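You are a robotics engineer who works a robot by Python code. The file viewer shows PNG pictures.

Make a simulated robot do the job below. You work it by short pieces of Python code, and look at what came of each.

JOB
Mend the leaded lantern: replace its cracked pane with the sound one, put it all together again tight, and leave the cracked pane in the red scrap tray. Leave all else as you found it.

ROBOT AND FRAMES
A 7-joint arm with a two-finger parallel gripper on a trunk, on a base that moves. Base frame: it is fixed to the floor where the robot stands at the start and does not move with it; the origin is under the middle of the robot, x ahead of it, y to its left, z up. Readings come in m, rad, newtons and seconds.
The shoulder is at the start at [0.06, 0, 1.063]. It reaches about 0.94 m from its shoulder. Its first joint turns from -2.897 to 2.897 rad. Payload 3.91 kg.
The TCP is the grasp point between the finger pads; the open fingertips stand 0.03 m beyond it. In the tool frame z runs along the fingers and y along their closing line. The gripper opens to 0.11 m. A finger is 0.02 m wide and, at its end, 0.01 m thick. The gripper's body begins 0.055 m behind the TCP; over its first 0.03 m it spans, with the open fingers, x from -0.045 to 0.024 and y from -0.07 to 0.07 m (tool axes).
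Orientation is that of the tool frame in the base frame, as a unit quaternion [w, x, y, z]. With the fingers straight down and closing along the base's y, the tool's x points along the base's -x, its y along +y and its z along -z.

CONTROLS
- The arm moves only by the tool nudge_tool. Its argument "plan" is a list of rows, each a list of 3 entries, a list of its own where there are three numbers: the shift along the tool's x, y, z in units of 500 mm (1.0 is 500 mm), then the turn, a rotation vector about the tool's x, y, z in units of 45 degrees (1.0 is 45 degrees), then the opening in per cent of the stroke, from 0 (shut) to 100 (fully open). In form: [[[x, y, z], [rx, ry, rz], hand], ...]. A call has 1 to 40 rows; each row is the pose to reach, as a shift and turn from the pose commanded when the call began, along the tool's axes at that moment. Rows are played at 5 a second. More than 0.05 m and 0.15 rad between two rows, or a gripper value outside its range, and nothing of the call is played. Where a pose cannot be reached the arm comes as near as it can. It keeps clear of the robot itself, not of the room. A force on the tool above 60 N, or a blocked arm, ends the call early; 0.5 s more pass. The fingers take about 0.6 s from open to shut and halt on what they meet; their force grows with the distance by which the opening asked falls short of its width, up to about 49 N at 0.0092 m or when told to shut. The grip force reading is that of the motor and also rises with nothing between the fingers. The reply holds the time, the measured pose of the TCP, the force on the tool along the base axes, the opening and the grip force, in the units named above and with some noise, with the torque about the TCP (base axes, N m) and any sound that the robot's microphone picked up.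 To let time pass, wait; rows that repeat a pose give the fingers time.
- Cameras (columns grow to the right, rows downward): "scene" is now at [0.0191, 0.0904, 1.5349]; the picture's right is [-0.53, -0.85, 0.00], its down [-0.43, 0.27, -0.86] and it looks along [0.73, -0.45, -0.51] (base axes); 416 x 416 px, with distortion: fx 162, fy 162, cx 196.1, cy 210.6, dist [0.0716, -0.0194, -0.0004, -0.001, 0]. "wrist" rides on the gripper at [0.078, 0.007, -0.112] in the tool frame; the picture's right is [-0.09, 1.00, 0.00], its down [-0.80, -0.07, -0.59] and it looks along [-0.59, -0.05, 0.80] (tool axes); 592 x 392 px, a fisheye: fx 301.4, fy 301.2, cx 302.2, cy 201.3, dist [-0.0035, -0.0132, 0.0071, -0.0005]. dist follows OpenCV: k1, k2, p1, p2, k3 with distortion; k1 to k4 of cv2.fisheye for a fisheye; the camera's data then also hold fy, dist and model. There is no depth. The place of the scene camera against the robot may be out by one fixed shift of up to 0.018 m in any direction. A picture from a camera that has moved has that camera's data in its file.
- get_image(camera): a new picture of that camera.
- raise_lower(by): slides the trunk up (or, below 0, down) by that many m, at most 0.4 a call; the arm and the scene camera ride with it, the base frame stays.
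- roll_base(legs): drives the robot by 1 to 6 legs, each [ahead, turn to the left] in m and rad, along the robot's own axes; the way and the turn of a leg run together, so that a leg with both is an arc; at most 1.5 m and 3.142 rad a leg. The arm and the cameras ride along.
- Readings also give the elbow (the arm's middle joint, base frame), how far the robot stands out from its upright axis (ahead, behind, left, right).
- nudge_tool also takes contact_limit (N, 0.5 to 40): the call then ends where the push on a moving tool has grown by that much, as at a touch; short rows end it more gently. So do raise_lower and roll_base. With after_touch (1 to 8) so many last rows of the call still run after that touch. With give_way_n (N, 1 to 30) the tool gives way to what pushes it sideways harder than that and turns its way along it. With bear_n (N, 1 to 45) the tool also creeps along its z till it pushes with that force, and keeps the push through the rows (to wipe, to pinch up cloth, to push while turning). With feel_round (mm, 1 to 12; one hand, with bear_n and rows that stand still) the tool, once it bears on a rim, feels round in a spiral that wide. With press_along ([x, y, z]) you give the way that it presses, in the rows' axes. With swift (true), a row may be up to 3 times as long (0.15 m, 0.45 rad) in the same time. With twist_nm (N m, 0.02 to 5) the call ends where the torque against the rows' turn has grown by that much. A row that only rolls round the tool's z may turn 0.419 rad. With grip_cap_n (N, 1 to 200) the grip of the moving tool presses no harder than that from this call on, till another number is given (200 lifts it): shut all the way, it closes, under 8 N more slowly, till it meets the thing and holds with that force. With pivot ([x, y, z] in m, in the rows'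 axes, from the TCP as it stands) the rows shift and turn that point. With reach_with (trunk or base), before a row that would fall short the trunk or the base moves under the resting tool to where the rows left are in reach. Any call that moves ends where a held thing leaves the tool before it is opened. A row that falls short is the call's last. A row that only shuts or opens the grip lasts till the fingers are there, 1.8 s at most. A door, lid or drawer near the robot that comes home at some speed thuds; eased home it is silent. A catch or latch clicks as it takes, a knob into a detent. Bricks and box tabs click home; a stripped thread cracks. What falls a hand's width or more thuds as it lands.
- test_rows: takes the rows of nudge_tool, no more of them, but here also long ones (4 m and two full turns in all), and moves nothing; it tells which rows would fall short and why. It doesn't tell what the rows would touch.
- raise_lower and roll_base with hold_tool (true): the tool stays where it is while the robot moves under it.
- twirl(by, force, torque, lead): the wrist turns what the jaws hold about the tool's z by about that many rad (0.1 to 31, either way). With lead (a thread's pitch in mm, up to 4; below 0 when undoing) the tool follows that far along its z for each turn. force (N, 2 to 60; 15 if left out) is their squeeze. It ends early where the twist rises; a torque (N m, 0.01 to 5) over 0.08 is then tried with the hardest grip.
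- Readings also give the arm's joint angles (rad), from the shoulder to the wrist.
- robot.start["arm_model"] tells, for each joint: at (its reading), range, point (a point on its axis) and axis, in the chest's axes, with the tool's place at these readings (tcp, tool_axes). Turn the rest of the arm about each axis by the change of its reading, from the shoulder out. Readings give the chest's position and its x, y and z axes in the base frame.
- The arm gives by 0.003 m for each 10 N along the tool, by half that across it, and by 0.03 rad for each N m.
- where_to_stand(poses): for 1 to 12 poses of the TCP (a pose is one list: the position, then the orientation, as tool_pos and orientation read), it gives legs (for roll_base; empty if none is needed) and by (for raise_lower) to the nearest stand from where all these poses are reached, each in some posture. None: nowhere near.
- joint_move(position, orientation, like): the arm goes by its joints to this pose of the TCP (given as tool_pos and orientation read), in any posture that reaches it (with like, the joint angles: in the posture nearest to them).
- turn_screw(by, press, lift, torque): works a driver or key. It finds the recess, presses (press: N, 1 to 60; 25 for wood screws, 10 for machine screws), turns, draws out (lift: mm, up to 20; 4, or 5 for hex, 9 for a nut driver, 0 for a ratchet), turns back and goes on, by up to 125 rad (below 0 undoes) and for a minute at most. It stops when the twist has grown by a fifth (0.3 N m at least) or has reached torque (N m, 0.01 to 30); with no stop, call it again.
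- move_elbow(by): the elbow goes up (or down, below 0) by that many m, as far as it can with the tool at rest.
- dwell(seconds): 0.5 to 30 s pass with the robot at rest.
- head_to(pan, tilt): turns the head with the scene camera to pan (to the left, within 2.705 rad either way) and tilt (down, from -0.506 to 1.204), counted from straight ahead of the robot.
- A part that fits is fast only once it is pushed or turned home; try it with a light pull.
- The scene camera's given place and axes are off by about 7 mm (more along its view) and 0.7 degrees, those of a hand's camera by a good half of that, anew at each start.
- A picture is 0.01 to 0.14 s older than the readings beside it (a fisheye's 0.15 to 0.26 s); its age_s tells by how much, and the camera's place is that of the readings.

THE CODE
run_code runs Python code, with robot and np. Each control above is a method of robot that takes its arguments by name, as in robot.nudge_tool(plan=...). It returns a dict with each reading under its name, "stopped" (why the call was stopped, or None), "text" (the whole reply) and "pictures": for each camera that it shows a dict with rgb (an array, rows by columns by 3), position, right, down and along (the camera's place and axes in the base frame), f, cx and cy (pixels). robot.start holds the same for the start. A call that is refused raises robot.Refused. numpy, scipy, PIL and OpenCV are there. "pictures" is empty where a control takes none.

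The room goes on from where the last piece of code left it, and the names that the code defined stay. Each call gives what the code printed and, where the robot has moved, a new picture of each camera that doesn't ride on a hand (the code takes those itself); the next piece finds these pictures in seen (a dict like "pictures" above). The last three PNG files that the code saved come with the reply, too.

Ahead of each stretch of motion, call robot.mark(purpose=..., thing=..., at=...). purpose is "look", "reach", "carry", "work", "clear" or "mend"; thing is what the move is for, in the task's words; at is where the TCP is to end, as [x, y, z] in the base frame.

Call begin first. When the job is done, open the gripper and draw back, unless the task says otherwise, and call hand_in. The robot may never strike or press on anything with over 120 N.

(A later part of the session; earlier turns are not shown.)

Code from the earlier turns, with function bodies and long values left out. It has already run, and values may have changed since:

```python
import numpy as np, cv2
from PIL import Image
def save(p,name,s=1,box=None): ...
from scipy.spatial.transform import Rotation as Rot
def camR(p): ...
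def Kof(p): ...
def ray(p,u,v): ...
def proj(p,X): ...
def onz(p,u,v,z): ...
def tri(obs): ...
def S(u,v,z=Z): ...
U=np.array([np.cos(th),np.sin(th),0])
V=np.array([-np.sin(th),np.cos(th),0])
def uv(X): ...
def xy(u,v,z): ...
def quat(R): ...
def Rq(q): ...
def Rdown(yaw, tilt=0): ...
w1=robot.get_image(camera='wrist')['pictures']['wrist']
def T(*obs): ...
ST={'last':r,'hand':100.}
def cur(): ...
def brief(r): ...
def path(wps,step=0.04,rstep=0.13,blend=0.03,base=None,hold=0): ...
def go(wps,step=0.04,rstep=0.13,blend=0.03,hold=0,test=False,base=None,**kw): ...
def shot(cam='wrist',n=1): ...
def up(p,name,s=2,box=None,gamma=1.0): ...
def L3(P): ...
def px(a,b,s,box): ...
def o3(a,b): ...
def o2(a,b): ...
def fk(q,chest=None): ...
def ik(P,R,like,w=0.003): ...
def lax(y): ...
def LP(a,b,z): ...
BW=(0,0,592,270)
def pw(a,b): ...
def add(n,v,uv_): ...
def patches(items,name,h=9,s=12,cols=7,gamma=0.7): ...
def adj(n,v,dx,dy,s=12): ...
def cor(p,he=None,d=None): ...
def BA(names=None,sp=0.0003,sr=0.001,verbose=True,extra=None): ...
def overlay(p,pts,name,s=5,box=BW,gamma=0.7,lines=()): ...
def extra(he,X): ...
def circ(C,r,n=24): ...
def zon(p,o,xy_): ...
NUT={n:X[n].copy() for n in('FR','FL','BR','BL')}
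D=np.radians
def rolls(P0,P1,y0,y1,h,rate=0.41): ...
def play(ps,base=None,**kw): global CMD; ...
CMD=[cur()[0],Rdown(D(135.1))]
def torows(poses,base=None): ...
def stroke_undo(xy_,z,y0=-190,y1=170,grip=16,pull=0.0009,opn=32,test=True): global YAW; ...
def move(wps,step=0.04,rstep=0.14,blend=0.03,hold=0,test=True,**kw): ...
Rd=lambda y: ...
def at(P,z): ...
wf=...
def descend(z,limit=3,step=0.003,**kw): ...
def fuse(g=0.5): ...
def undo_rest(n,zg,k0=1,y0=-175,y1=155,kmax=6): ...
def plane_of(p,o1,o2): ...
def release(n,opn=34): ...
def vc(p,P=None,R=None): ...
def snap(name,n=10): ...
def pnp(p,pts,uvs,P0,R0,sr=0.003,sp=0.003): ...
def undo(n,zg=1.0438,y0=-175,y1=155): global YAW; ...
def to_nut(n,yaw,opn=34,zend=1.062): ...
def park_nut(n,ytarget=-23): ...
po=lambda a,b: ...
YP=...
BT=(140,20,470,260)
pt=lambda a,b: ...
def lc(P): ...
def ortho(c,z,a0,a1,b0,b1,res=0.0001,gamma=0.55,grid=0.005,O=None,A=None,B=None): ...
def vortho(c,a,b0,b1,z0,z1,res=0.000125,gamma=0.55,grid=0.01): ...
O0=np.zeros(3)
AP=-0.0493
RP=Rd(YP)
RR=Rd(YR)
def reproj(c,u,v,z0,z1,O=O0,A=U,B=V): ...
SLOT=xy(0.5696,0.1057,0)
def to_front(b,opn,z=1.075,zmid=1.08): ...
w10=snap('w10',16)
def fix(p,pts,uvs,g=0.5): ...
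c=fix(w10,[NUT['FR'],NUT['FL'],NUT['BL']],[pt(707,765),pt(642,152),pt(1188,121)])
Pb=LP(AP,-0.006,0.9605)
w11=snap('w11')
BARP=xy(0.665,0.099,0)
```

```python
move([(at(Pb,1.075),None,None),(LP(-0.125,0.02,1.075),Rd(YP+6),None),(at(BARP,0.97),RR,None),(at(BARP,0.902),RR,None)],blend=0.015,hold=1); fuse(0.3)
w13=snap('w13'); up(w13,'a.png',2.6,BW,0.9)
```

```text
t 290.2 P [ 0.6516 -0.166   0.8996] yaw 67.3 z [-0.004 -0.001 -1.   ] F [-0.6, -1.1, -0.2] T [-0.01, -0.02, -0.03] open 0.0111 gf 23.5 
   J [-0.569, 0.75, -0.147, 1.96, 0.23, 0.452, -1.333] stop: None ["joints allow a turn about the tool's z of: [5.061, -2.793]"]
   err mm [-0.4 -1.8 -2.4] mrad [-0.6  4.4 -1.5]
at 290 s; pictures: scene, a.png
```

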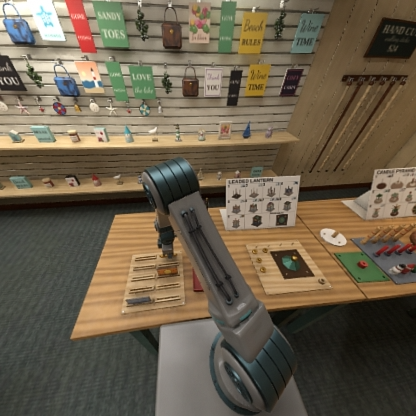

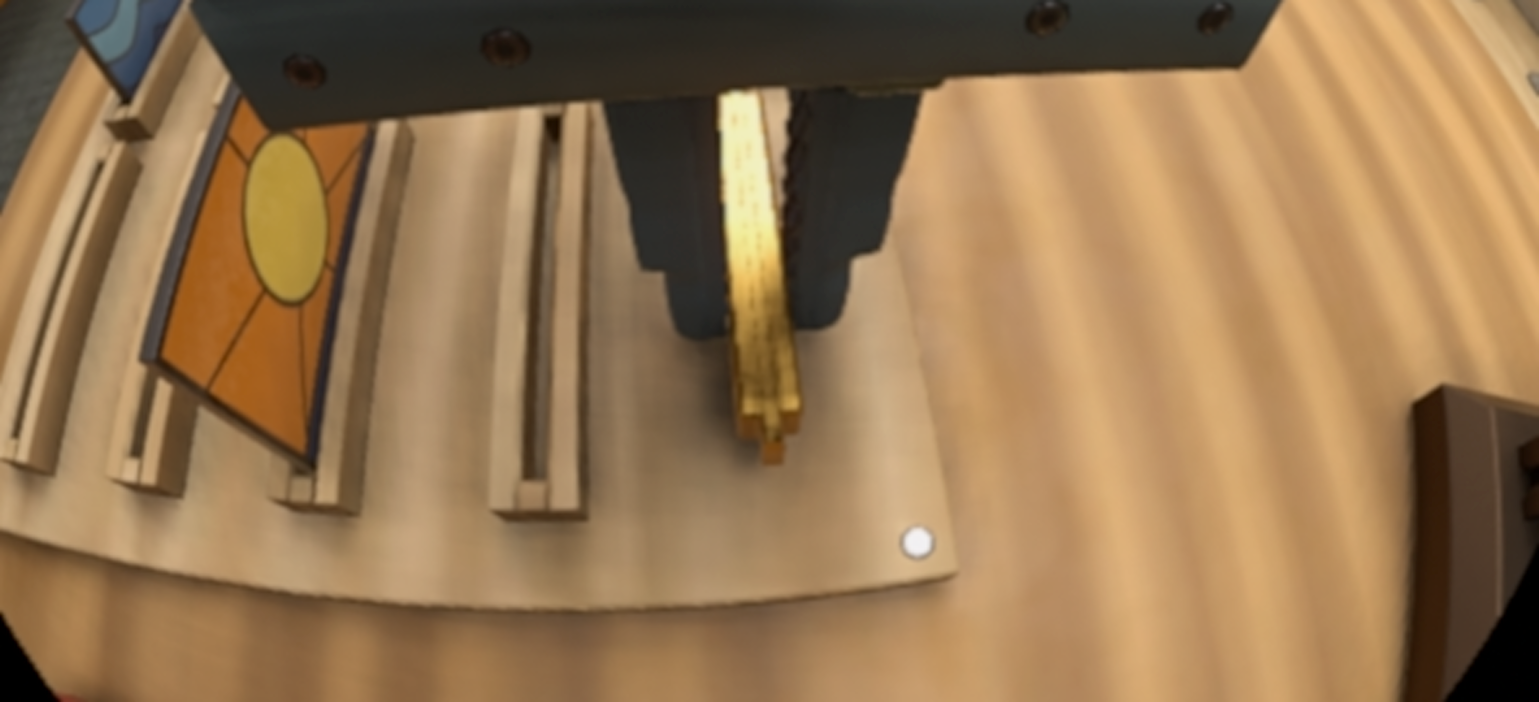

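```python
r=descend(0.882,limit=2.5)
w14=snap('w14'); BARPK=(CMD[0].copy(),CMD[1].copy())
if r['stopped']:
    robot.mark(purpose='clear',thing='brass bar above the cracked pane',at=L3(at(BARP,0.97)))
    play([(CMD[0],CMD[1],20)])
    w15=snap('w15')
    robot.mark(purpose='reach',thing='cracked pane',at=L3(LP(AP,-0.0105,0.944)))
    to_front(-0.0105,17,z=1.065)
    w16=snap('w16',16); overlay(vc(w16),[NUT[n] for n in NUT],'a.png',4,BT,0.6); up(w15,'b.png',4,BT,0.9)
```

```text
t 291.7 P [ 0.6502 -0.165   0.8929] yaw 67.3 z [-0.004  0.002 -1.   ] F [0.2, 0.3, 0.7] T [0.01, -0.02, 0.02] open 0.0111 gf 23.2 
   J [-0.564, 0.77, -0.138, 1.953, 0.23, 0.436, -1.333] stop: stopped in row 5: the force on the tool changed by as much as was asked; the commanded pose now lies on the row's line, as far along as the tool got ["joints allow a turn about the tool's z of: [5.061, -2.793]", "stopped in row 5: the force on the tool changed by as much as was asked; the commanded pose now lies on the row's line, as far along as the tool got"]
t 292.3 P [ 0.6503 -0.1648  0.8928] yaw 67.3 z [-0.004 -0.001 -1.   ] F [0.3, 0.3, -0.4] T [-0.02, 0.02, 0.0] open 0.0222 gf 0.1 
   J [-0.564, 0.77, -0.138, 1.953, 0.23, 0.436, -1.332] stop: None ['mean force: [-0.03, 0.04, -0.2]', "joints allow a turn about the tool's z of: [5.061, -2.793]"]
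t 295.0 P [ 0.749  -0.3663  1.0648] yaw 44.6 z [-0.002  0.004 -1.   ] F [0.5, -0.4, -0.1] T [0.02, 0.01, 0.02] open 0.0187 gf 0.1 
   J [-0.295, 0.721, -0.312, 1.412, 0.241, 1.049, -1.253] stop: None ['mean force: [0.18, -0.3, -0.75]', "joints allow a turn about the tool's z of: [4.712, -2.443]"]
   err mm [-0.8  0.1 -0.2] mrad [3.7 1.5 2.8]
at 295 s; pictures: scene, a.png, b.png
```

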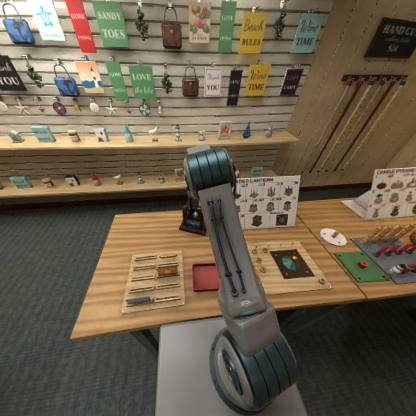

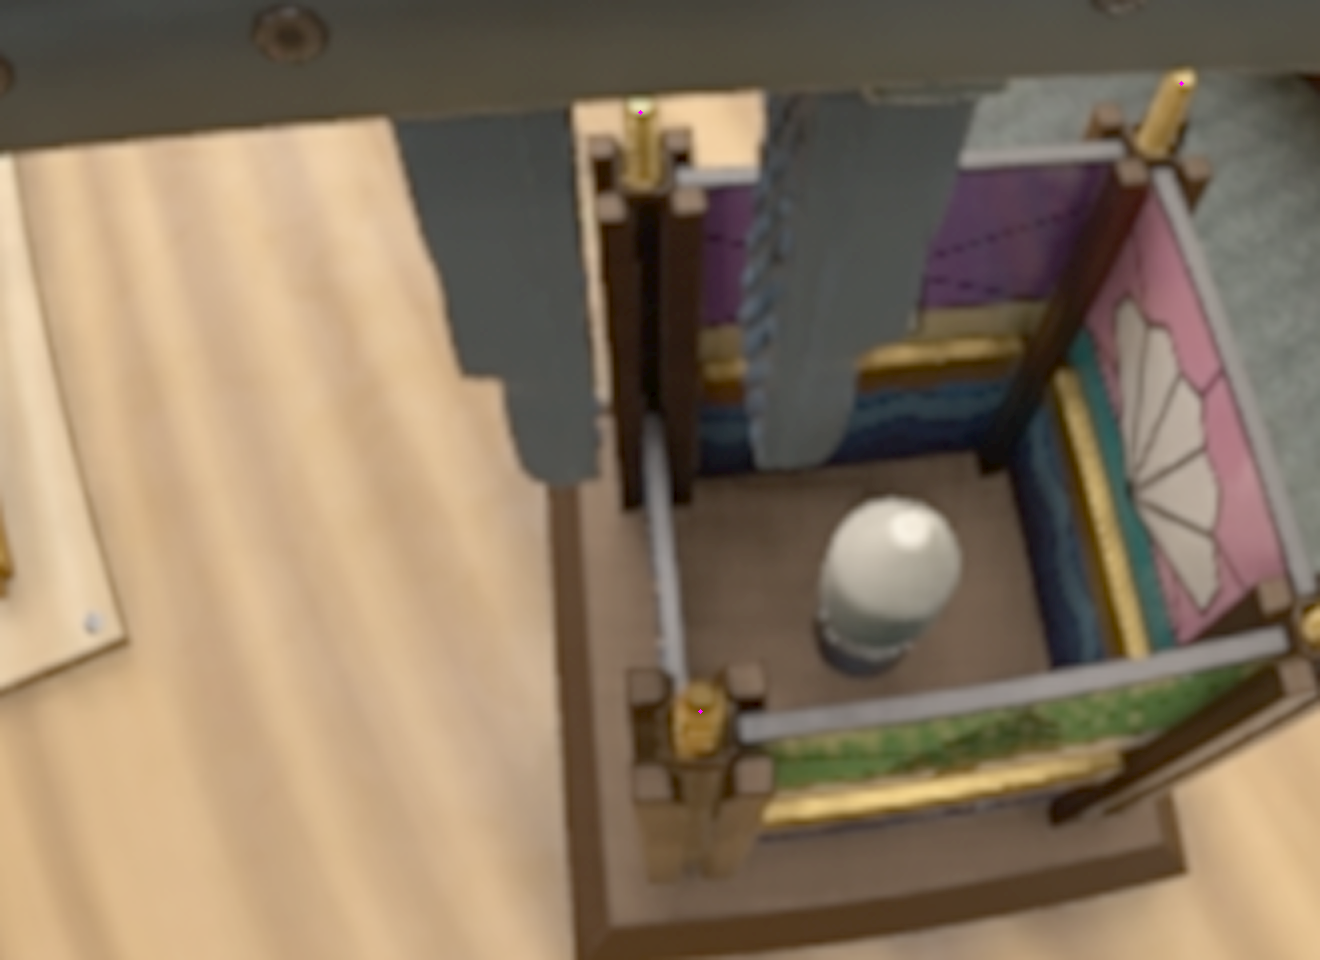

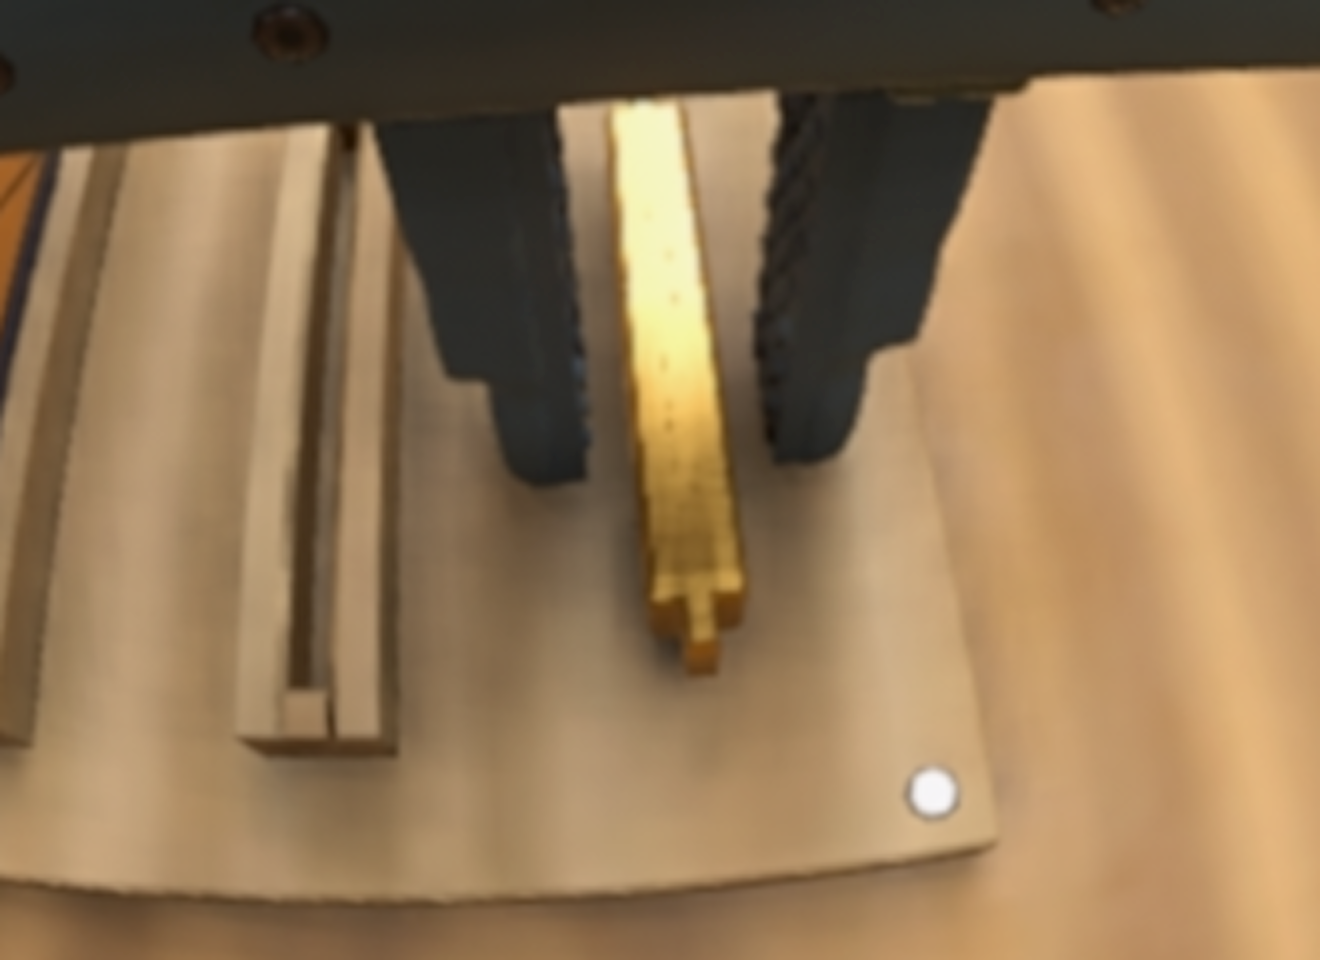

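```python
c=fix(w16,[NUT['FR'],NUT['FL'],NUT['BL']],[pt(703,701),pt(640,108),pt(1184,80)])
print('pane top',lc(onz(c,*pt(652,420),0.927)),lc(onz(c,*pt(676,670),0.927)))
Pc_=LP(-0.0496,-0.0105,0.946)
move([(at(Pc_,1.03),RP,17),(at(Pc_,0.975),RP,17)],step=0.025)
r=descend(Pc_[2],limit=4,step=0.005)
w17=snap('w17'); up(w17,'a.png',4,BT,0.6)
if not r['stopped']:
    play([(Pc_,RP,0)]*2,grip_cap_n=25)
```

```text
pnp d mm [-1.1 -0.5  0. ] mrad [ 0.5 -0.1  0.9] res [ 0.  -0.4 -0.6  0.3  0.7  0.2]
pane top [-49.3264  41.8329 927.    ] [-49.327  -18.0697 927.    ]
t 296.6 P [ 0.7515 -0.366   0.9729] yaw 44.6 z [ 0.006  0.    -1.   ] F [0.0, 0.7, -0.5] T [0.01, 0.04, 0.02] open 0.0187 gf 0.1 
   J [-0.288, 0.848, -0.291, 1.463, 0.288, 0.869, -1.285] stop: None ["joints allow a turn about the tool's z of: [4.712, -2.618]"]
t 298.2 P [ 0.7502 -0.3666  0.9452] yaw 44.6 z [ 0.006  0.    -1.   ] F [-0.5, 0.6, -0.1] T [0.03, -0.02, 0.03] open 0.0187 gf 0.0 
   J [-0.274, 0.895, -0.274, 1.466, 0.295, 0.817, -1.292] stop: None ["joints allow a turn about the tool's z of: [4.712, -2.618]"]
t 299.6 P [ 0.7501 -0.3662  0.9451] yaw 44.6 z [ 0.006  0.002 -1.   ] F [-0.1, 0.6, -0.3] T [0.01, -0.01, -0.03] open 0.0031 gf 25.8 
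   J [-0.274, 0.895, -0.272, 1.464, 0.295, 0.819, -1.29] stop: None ['mean force: [-0.14, 0.26, 0.13]', "joints allow a turn about the tool's z of: [4.712, -2.618]"]
at 300 s; pictures: scene, a.png
```

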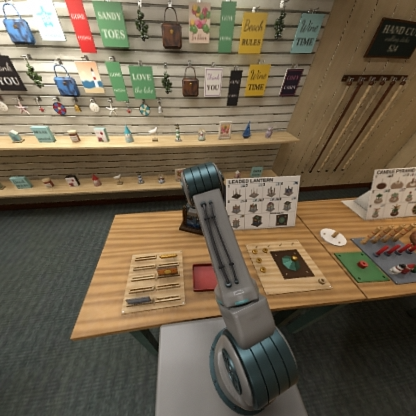

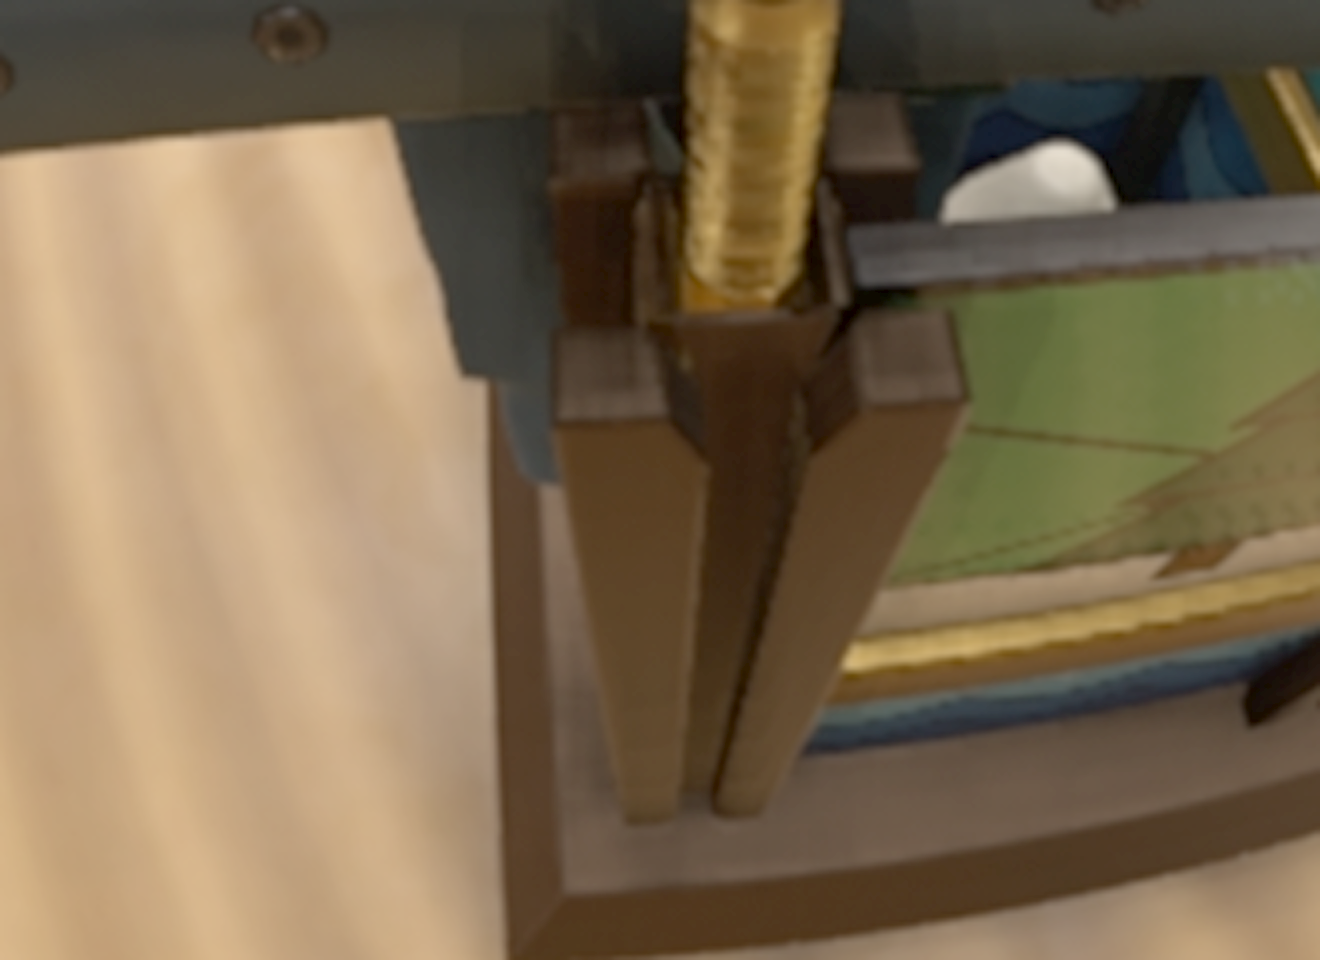

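```python
TRAY=xy(0.555,-0.075,0)
robot.mark(purpose='carry',thing='cracked pane',at=L3(at(TRAY,0.91)))
r=move([(at(Pc_,1.088),None,None)],step=0.014,contact_limit=6,hold=1)
w18=snap('w18',16); up(w18,'a.png',4,BT,0.6)
Image.fromarray(np.hstack([ortho(cor(w1),0.872,0.45,0.66,-0.19,0.03,0.0004,0.9,0.02,O=O0,A=U,B=V),ortho(cor(wf),0.872,0.45,0.66,-0.19,0.03,0.0004,0.9,0.02,O=O0,A=U,B=V)])).save('b.png')
```

```text
t 305.8 P [ 0.751  -0.3654  1.0861] yaw 44.6 z [ 0.006  0.    -1.   ] F [0.2, 0.1, -0.8] T [0.04, 0.01, -0.03] open 0.0031 gf 25.7 
   J [-0.307, 0.7, -0.332, 1.386, 0.239, 1.091, -1.248] stop: None ["joints allow a turn about the tool's z of: [4.712, -2.443]"]
at 306 s; pictures: scene, a.png, b.png
```

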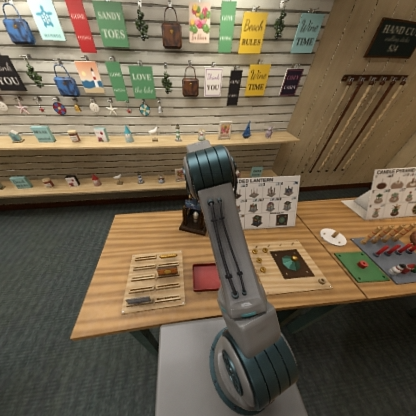

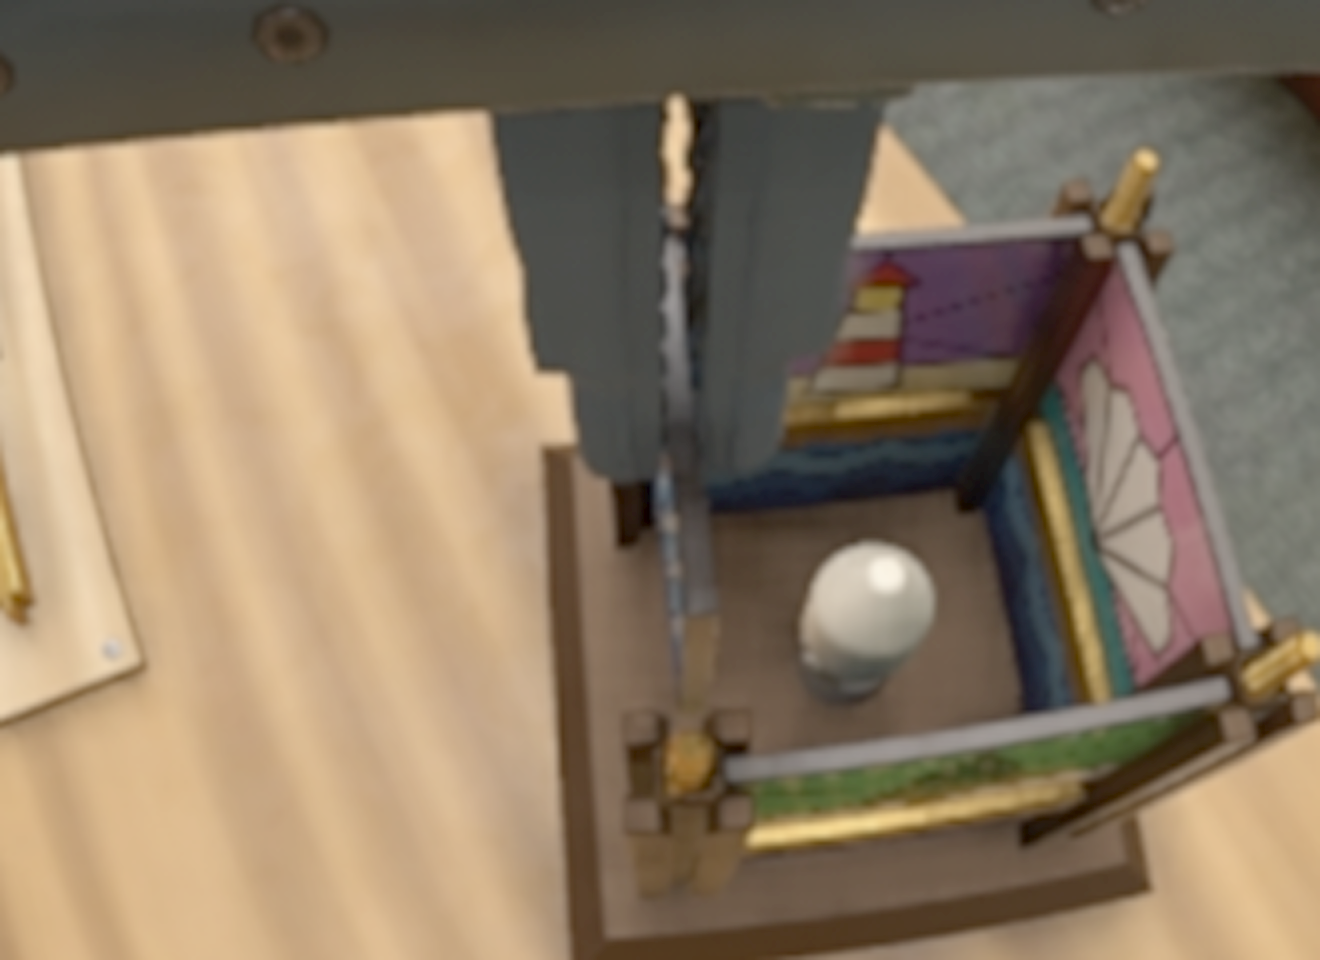

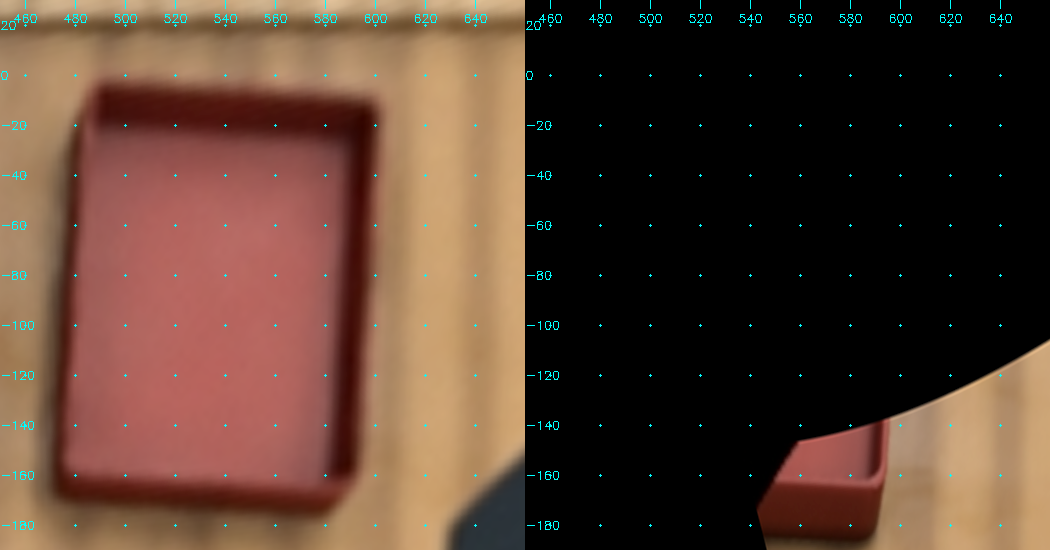

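```python
YT=64.5; RT0=Rd(YT); ut,vt=lax(D(YT-90))
def Rlean(deg): return Rot.from_rotvec(vt*D(deg)).as_matrix()@RT0
RL=Rlean(40); print(RL[:,2],ut)
edge=xy(0.512,-0.0945,0.853)
Ptr=edge-0.069*RL[:,2]
robot.mark(purpose='carry',thing='cracked pane',at=L3(Ptr))
move([(at(Pc_,1.108),None,None),(LP(-0.13,0.0,1.108),Rd(YP+6),None),(Ptr+[0,0,0.10],Rlean(28),None),(Ptr+[0,0,0.022],RL,None)],blend=0.015,hold=1); fuse(0.3)
w19=snap('w19'); up(w19,'a.png',2.6,BW,0.8)
```

```text
[-0.5802  0.2767 -0.766 ] [ 0.9026 -0.4305  0.    ]
t 309.0 P [ 0.4786 -0.303   0.9258] yaw 64.4 z [-0.58   0.275 -0.767] F [-0.3, 0.2, -0.6] T [-0.03, -0.01, 0.0] open 0.0031 gf 25.9 
   J [-0.194, 0.785, -0.222, 2.018, 0.187, 1.066, -1.71] stop: None ["joints allow a turn about the tool's z of: [5.76, -2.618]"]
   err mm [ 2.2  0.1 -2.1] mrad [-2.8 -0.3 -0.2]
at 309 s; pictures: scene, a.png
```

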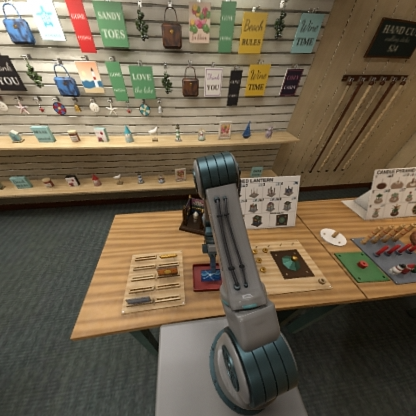

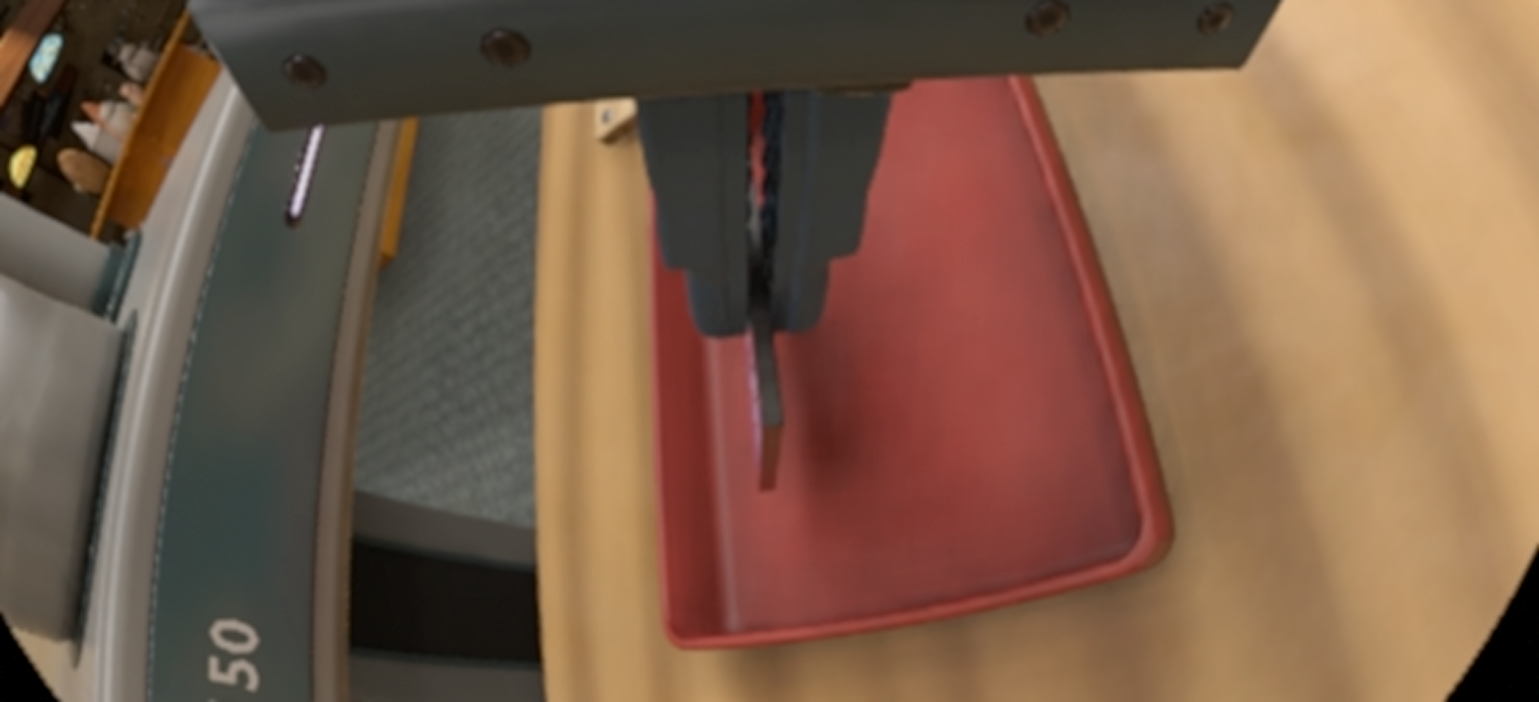

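```python
r=descend(Ptr[2]-0.006,limit=2,step=0.003)
if r['stopped']:
    P0=CMD[0].copy()
    robot.mark(purpose='clear',thing='cracked pane',at=L3(P0+[0,0,0.08]))
    play([(P0,RL,10),(P0,RL,20),(P0,RL,32)])
    w20=snap('w20'); up(w20,'a.png',2.6,BW,0.8)
```

```text
t 311.3 P [ 0.4783 -0.3038  0.9064] yaw 64.6 z [-0.579  0.277 -0.767] F [0.9, 0.1, 0.0] T [0.04, -0.01, 0.01] open 0.0029 gf 26.3 
   J [-0.182, 0.829, -0.209, 2.007, 0.194, 1.031, -1.716] stop: stopped in row 9: the force on the tool changed by as much as was asked; the commanded pose now lies on the row's line, as far along as the tool got ["joints allow a turn about the tool's z of: [5.585, -2.618]", "stopped in row 9: the force on the tool changed by as much as was asked; the commanded pose now lies on the row's line, as far along as the tool got"]
t 312.2 P [ 0.4778 -0.3034  0.9066] yaw 64.6 z [-0.579  0.277 -0.767] F [0.2, 0.7, -0.2] T [0.03, -0.02, 0.0] open 0.0352 gf 0.1 
   J [-0.182, 0.829, -0.208, 2.009, 0.194, 1.031, -1.714] stop: None ['mean force: [-0.26, 0.24, 0.01]', "joints allow a turn about the tool's z of: [5.585, -2.618]"]
at 312 s; pictures: scene, a.png
```

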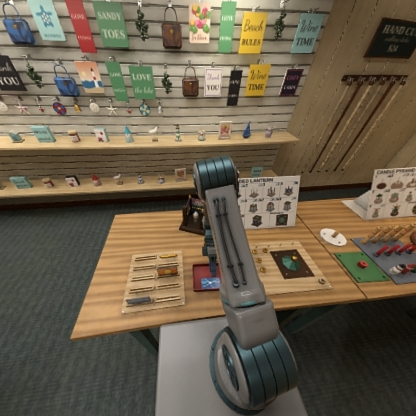

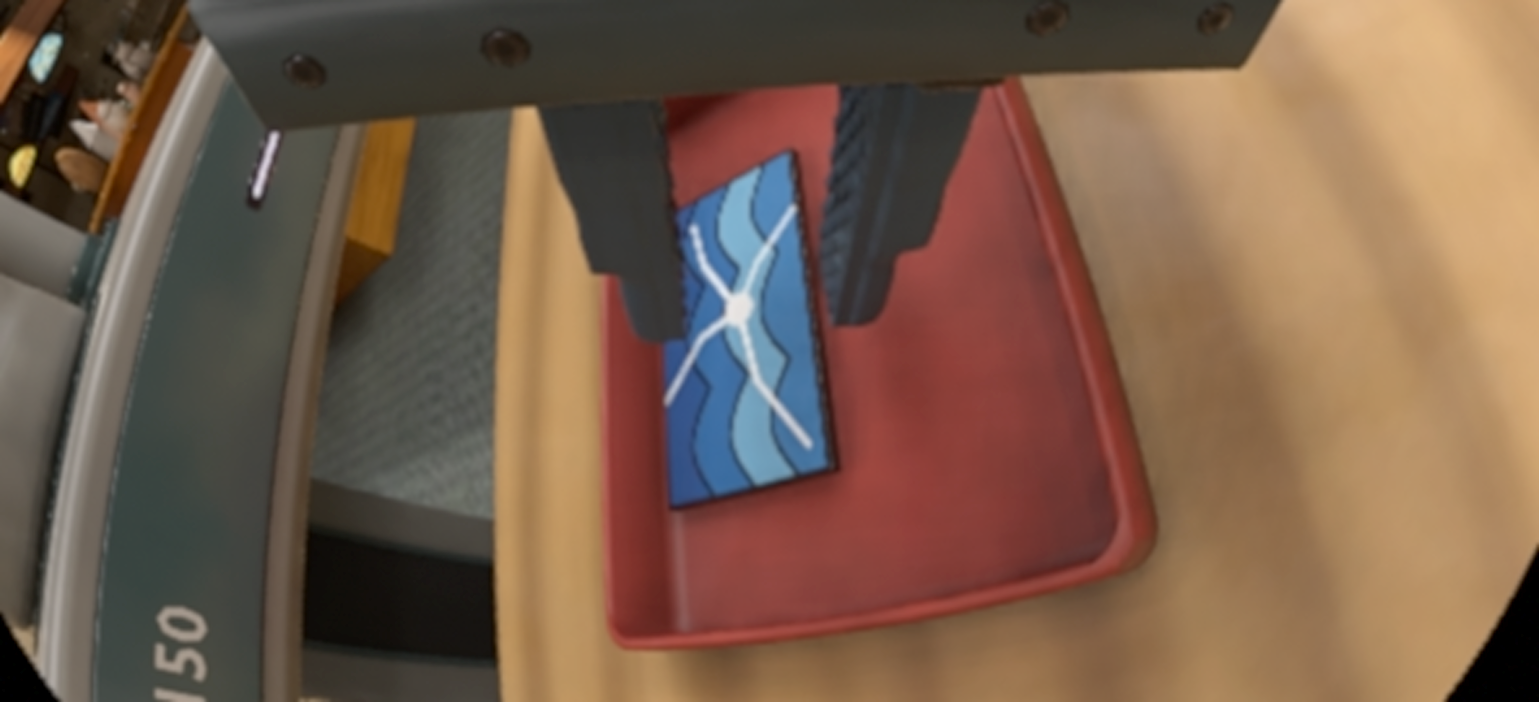

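```python
SP=xy(0.4700,0.2062,0)
robot.mark(purpose='reach',thing='sound pane',at=L3(at(SP,0.928)))
P0=CMD[0].copy()
move([(P0+[0,0,0.05],Rlean(35),30),(xy(0.52,0.05,1.0),Rlean(12),24),(at(SP,1.0),RR,20),(at(SP,0.972),RR,20)],blend=0.02,hold=2); fuse(0.3)
w21=snap('w21',16); up(w21,'a.png',2.6,BW,0.9)
c=vc(w21)
Image.fromarray(np.hstack([ortho(c,0.868,0.45,0.49,0.15,0.28,0.00012,1.0,0.005,O=O0,A=U,B=V),ortho(c,0.909,0.45,0.49,0.15,0.28,0.00012,0.8,0.005,O=O0,A=U,B=V)])).save('b.png')
```

```text
t 315.1 P [0.5145 0.01   0.9724] yaw 67.3 z [ 0.003 -0.001 -1.   ] F [-0.1, -0.2, -0.3] T [-0.01, -0.03, 0.02] open 0.0223 gf 0.1 
   J [-1.035, 0.449, -0.106, 2.251, 0.105, 0.445, -0.742] stop: None ['mean force: [0.35, 0.07, -0.28]', "joints allow a turn about the tool's z of: [4.712, -3.491]"]
   err mm [1.3 0.3 0.4] mrad [-0.6 -2.8 -1.5]
at 315 s; pictures: scene, a.png, b.png
```

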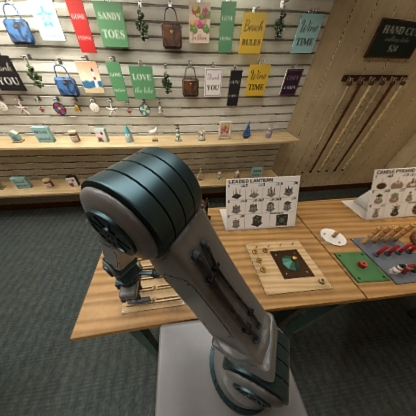

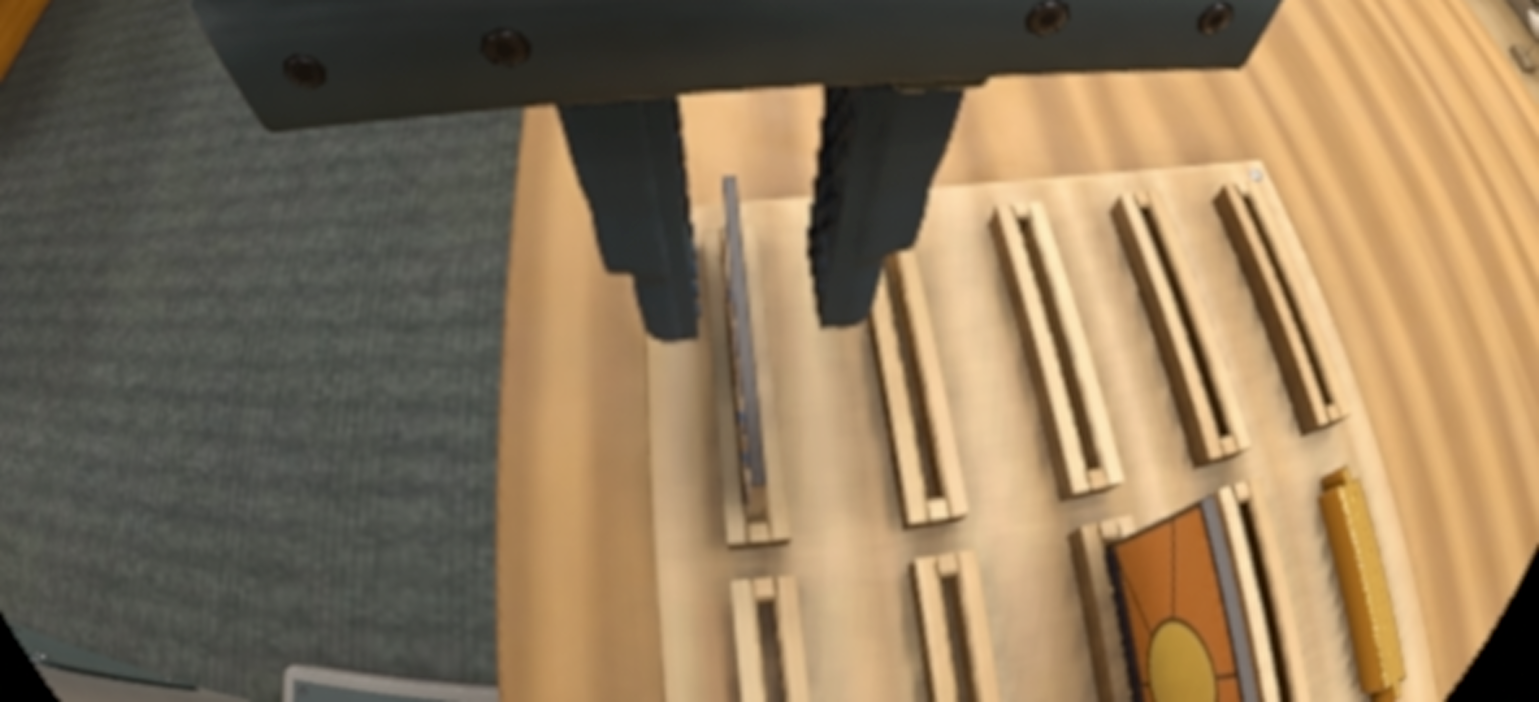

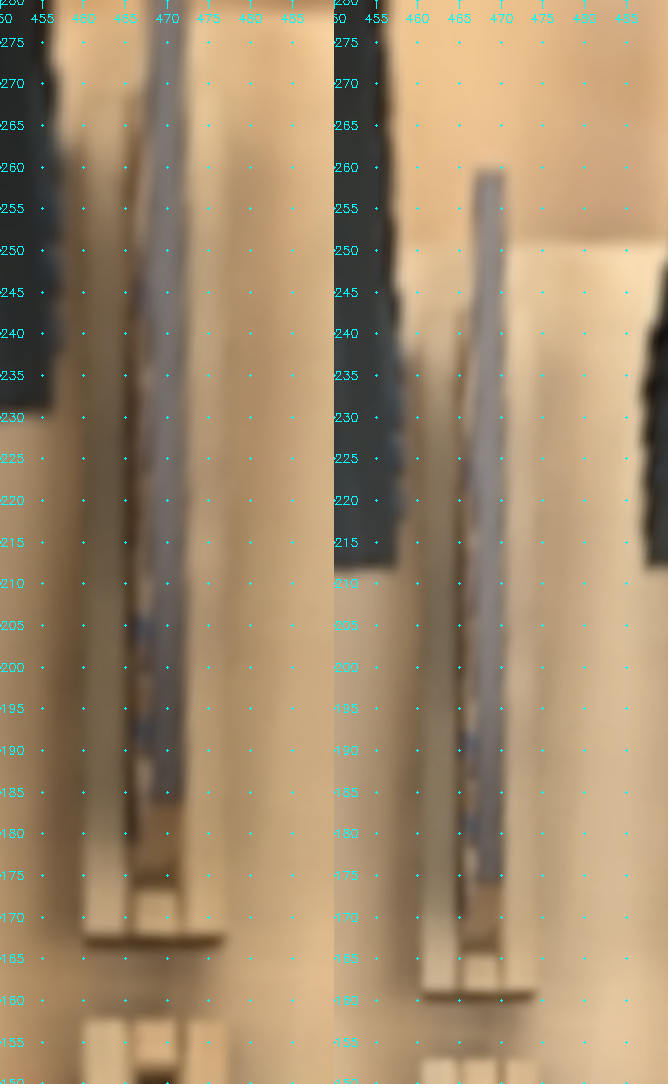

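```python
c=vc(w21)
for z in(0.868,0.870): print(z,[uv(onz(c,*pw(a,b),z))[:2].round(4) for a,b in((757,528),(936,505),(1095,476),(1228,443),(1330,412),(1021,211),(1141,200))])
for z in(0.909,0.907,0.905,0.903): 
    a=reproj(c,468.4,173.8,0.909,z);b=reproj(c,468.5,259.6,0.909,z); print(z,a,b,b[1]-a[1],(a[1]+b[1])/2)
def ontool(p,o,x=None,z=None):
    c=vc(p,np.zeros(3),np.eye(3)); O,d=ray(c,*o)
    t=(x-O[0])/d[0] if x is not None else (z-O[2])/d[2]
    return (O+t*d)*1000
print('cracked: top',ontool(w19,pw(772,427),x=0.0335),'bottom',ontool(w19,pw(767,490),x=0.0335), 'top w18',ontool(w18,pt(702,612),x=0.0335))
c20=vc(w20); q=[uv(onz(c20,*pw(a,b),0.858)) for a,b in((671,508),(833,468),(790,150))]; print(q,np.linalg.norm(q[0]-q[1]),np.linalg.norm(q[2]-q[1]))
```

```text
0.868 [array([0.4684, 0.1717]), array([0.5182, 0.1719]), array([0.5677, 0.1716]), array([0.6178, 0.1714]), array([0.6661, 0.1712]), array([0.5682, 0.2657]), array([0.6174, 0.2654])]
0.87 [array([0.4683, 0.1713]), array([0.5176, 0.1716]), array([0.5667, 0.1712]), array([0.6164, 0.171 ]), array([0.6642, 0.1708]), array([0.5672, 0.2645]), array([0.6159, 0.2641])]
0.909 [468.4 173.8 909. ] [468.5 259.6 909. ] 85.79999999999995 216.7
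0.907 [468.4661 174.2725 907.    ] [468.5672 261.062  907.    ] 86.7894815364227 217.66723965983368
0.905 [468.5322 174.745  905.    ] [468.6345 262.524  905.    ] 87.7789630728455 218.6344793196675
0.903 [468.5982 175.2175 903.    ] [468.7017 263.9859 903.    ] 88.76844460926824 219.6017189795012
cracked: top [33.5     0.1426 16.4547] bottom [33.5     0.0164 63.6859] top w18 [33.5    -0.0301 14.6468]
[array([ 0.4846, -0.1248,  0.858 ]), array([ 0.5325, -0.1282,  0.858 ]), array([ 0.5377, -0.0442,  0.858 ])] 0.04805358977462341 0.0841603126185303
at 315 s; pictures: none, as the robot has not moved
```

```python
SP=xy(0.4684,0.2077,0); Psp=at(SP,0.9255)
play(path([(at(SP,0.95),RR,17),(Psp,RR,16)],step=0.02,base=tuple(CMD),hold=2))
w22=snap('w22'); c=vc(w22)
Image.fromarray(np.hstack([ortho(c,0.867,0.45,0.49,0.15,0.24,0.0001,1.0,0.005,O=O0,A=U,B=V),ortho(c,0.9065,0.45,0.49,0.15,0.24,0.0001,0.8,0.005,O=O0,A=U,B=V)])).save('b.png')
```

```text
t 316.4 P [0.5133 0.0109 0.9275] yaw 67.3 z [ 0.003 -0.001 -1.   ] F [0.6, 0.0, 0.6] T [0.03, 0.01, 0.0] open 0.0174 gf 0.0 
   J [-1.014, 0.567, -0.073, 2.253, 0.12, 0.323, -0.747] stop: None ['mean force: [0.19, 0.09, -0.37]', "joints allow a turn about the tool's z of: [4.712, -3.491]"]
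at 316 s; pictures: scene, b.png
```

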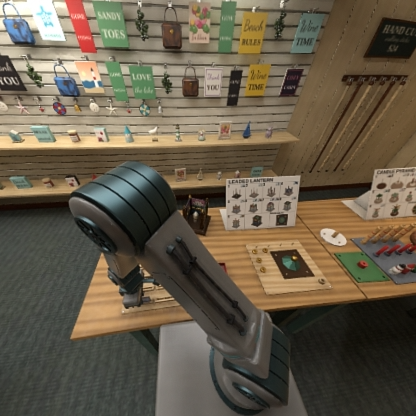

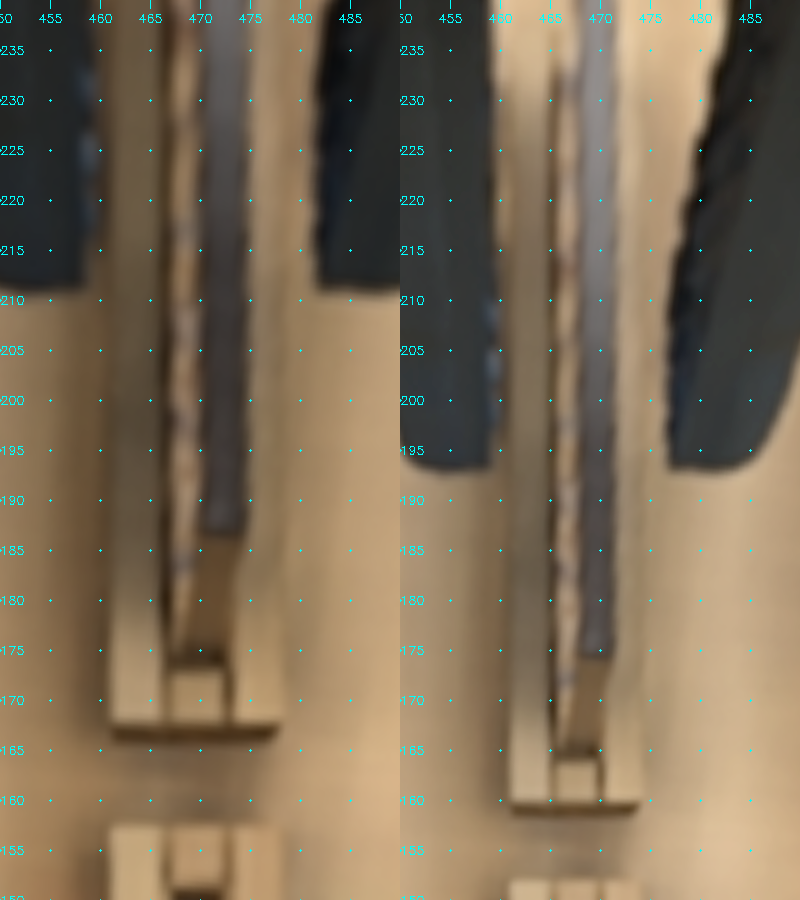

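```python
SP=xy(0.4695,0.2077,0); Psp=at(SP,0.9255)
play([(Psp,RR,14),(Psp,RR,0),(Psp,RR,0)],grip_cap_n=30)
robot.mark(purpose='carry',thing='sound pane',at=L3(Pc_))
if ST['last']['opening']>0.002:
    r=move([(at(SP,0.945),None,None)],step=0.01,contact_limit=6)
    if not r['stopped']:
        move([(at(SP,1.03),None,None),(LP(-0.14,0.03,1.11),Rd(YP+5),None),(at(Pc_,1.11),RP,None),(at(Pc_,1.098),RP,None)],blend=0.015,hold=2); fuse(0.3)
        w23=snap('w23',16); overlay(vc(w23),[NUT[n] for n in NUT],'a.png',4,BT,0.6)
```

```text
t 318.1 P [0.5138 0.0109 0.9273] yaw 67.3 z [ 0.003 -0.001 -1.   ] F [-0.2, 0.0, 0.3] T [0.01, -0.01, 0.0] open 0.0029 gf 30.5 
   J [-1.014, 0.569, -0.073, 2.251, 0.12, 0.323, -0.745] stop: None ['mean force: [0.15, -0.24, 0.57]', "joints allow a turn about the tool's z of: [4.712, -3.491]"]
t 319.5 P [0.513  0.0119 0.9457] yaw 67.3 z [ 0.003 -0.001 -1.   ] F [-0.3, 0.6, -1.0] T [0.0, -0.03, -0.02] open 0.0029 gf 30.5 
   J [-1.044, 0.517, -0.108, 2.253, 0.14, 0.375, -0.764] stop: None ["joints allow a turn about the tool's z of: [4.712, -3.491]"]
t 323.2 P [ 0.7499 -0.3666  1.0982] yaw 44.4 z [ 0.002  0.001 -1.   ] F [-0.1, 0.9, -0.4] T [0.02, 0.02, 0.0] open 0.0029 gf 30.6 
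   J [-0.314, 0.691, -0.344, 1.37, 0.243, 1.121, -1.248] stop: None ['mean force: [0.27, 0.05, -0.54]', "joints allow a turn about the tool's z of: [4.712, -2.443]"]
   err mm [ 0.3 -0.5  0.2] mrad [ 0.8 -1.9  0.2]
at 323 s; pictures: scene, a.png
```

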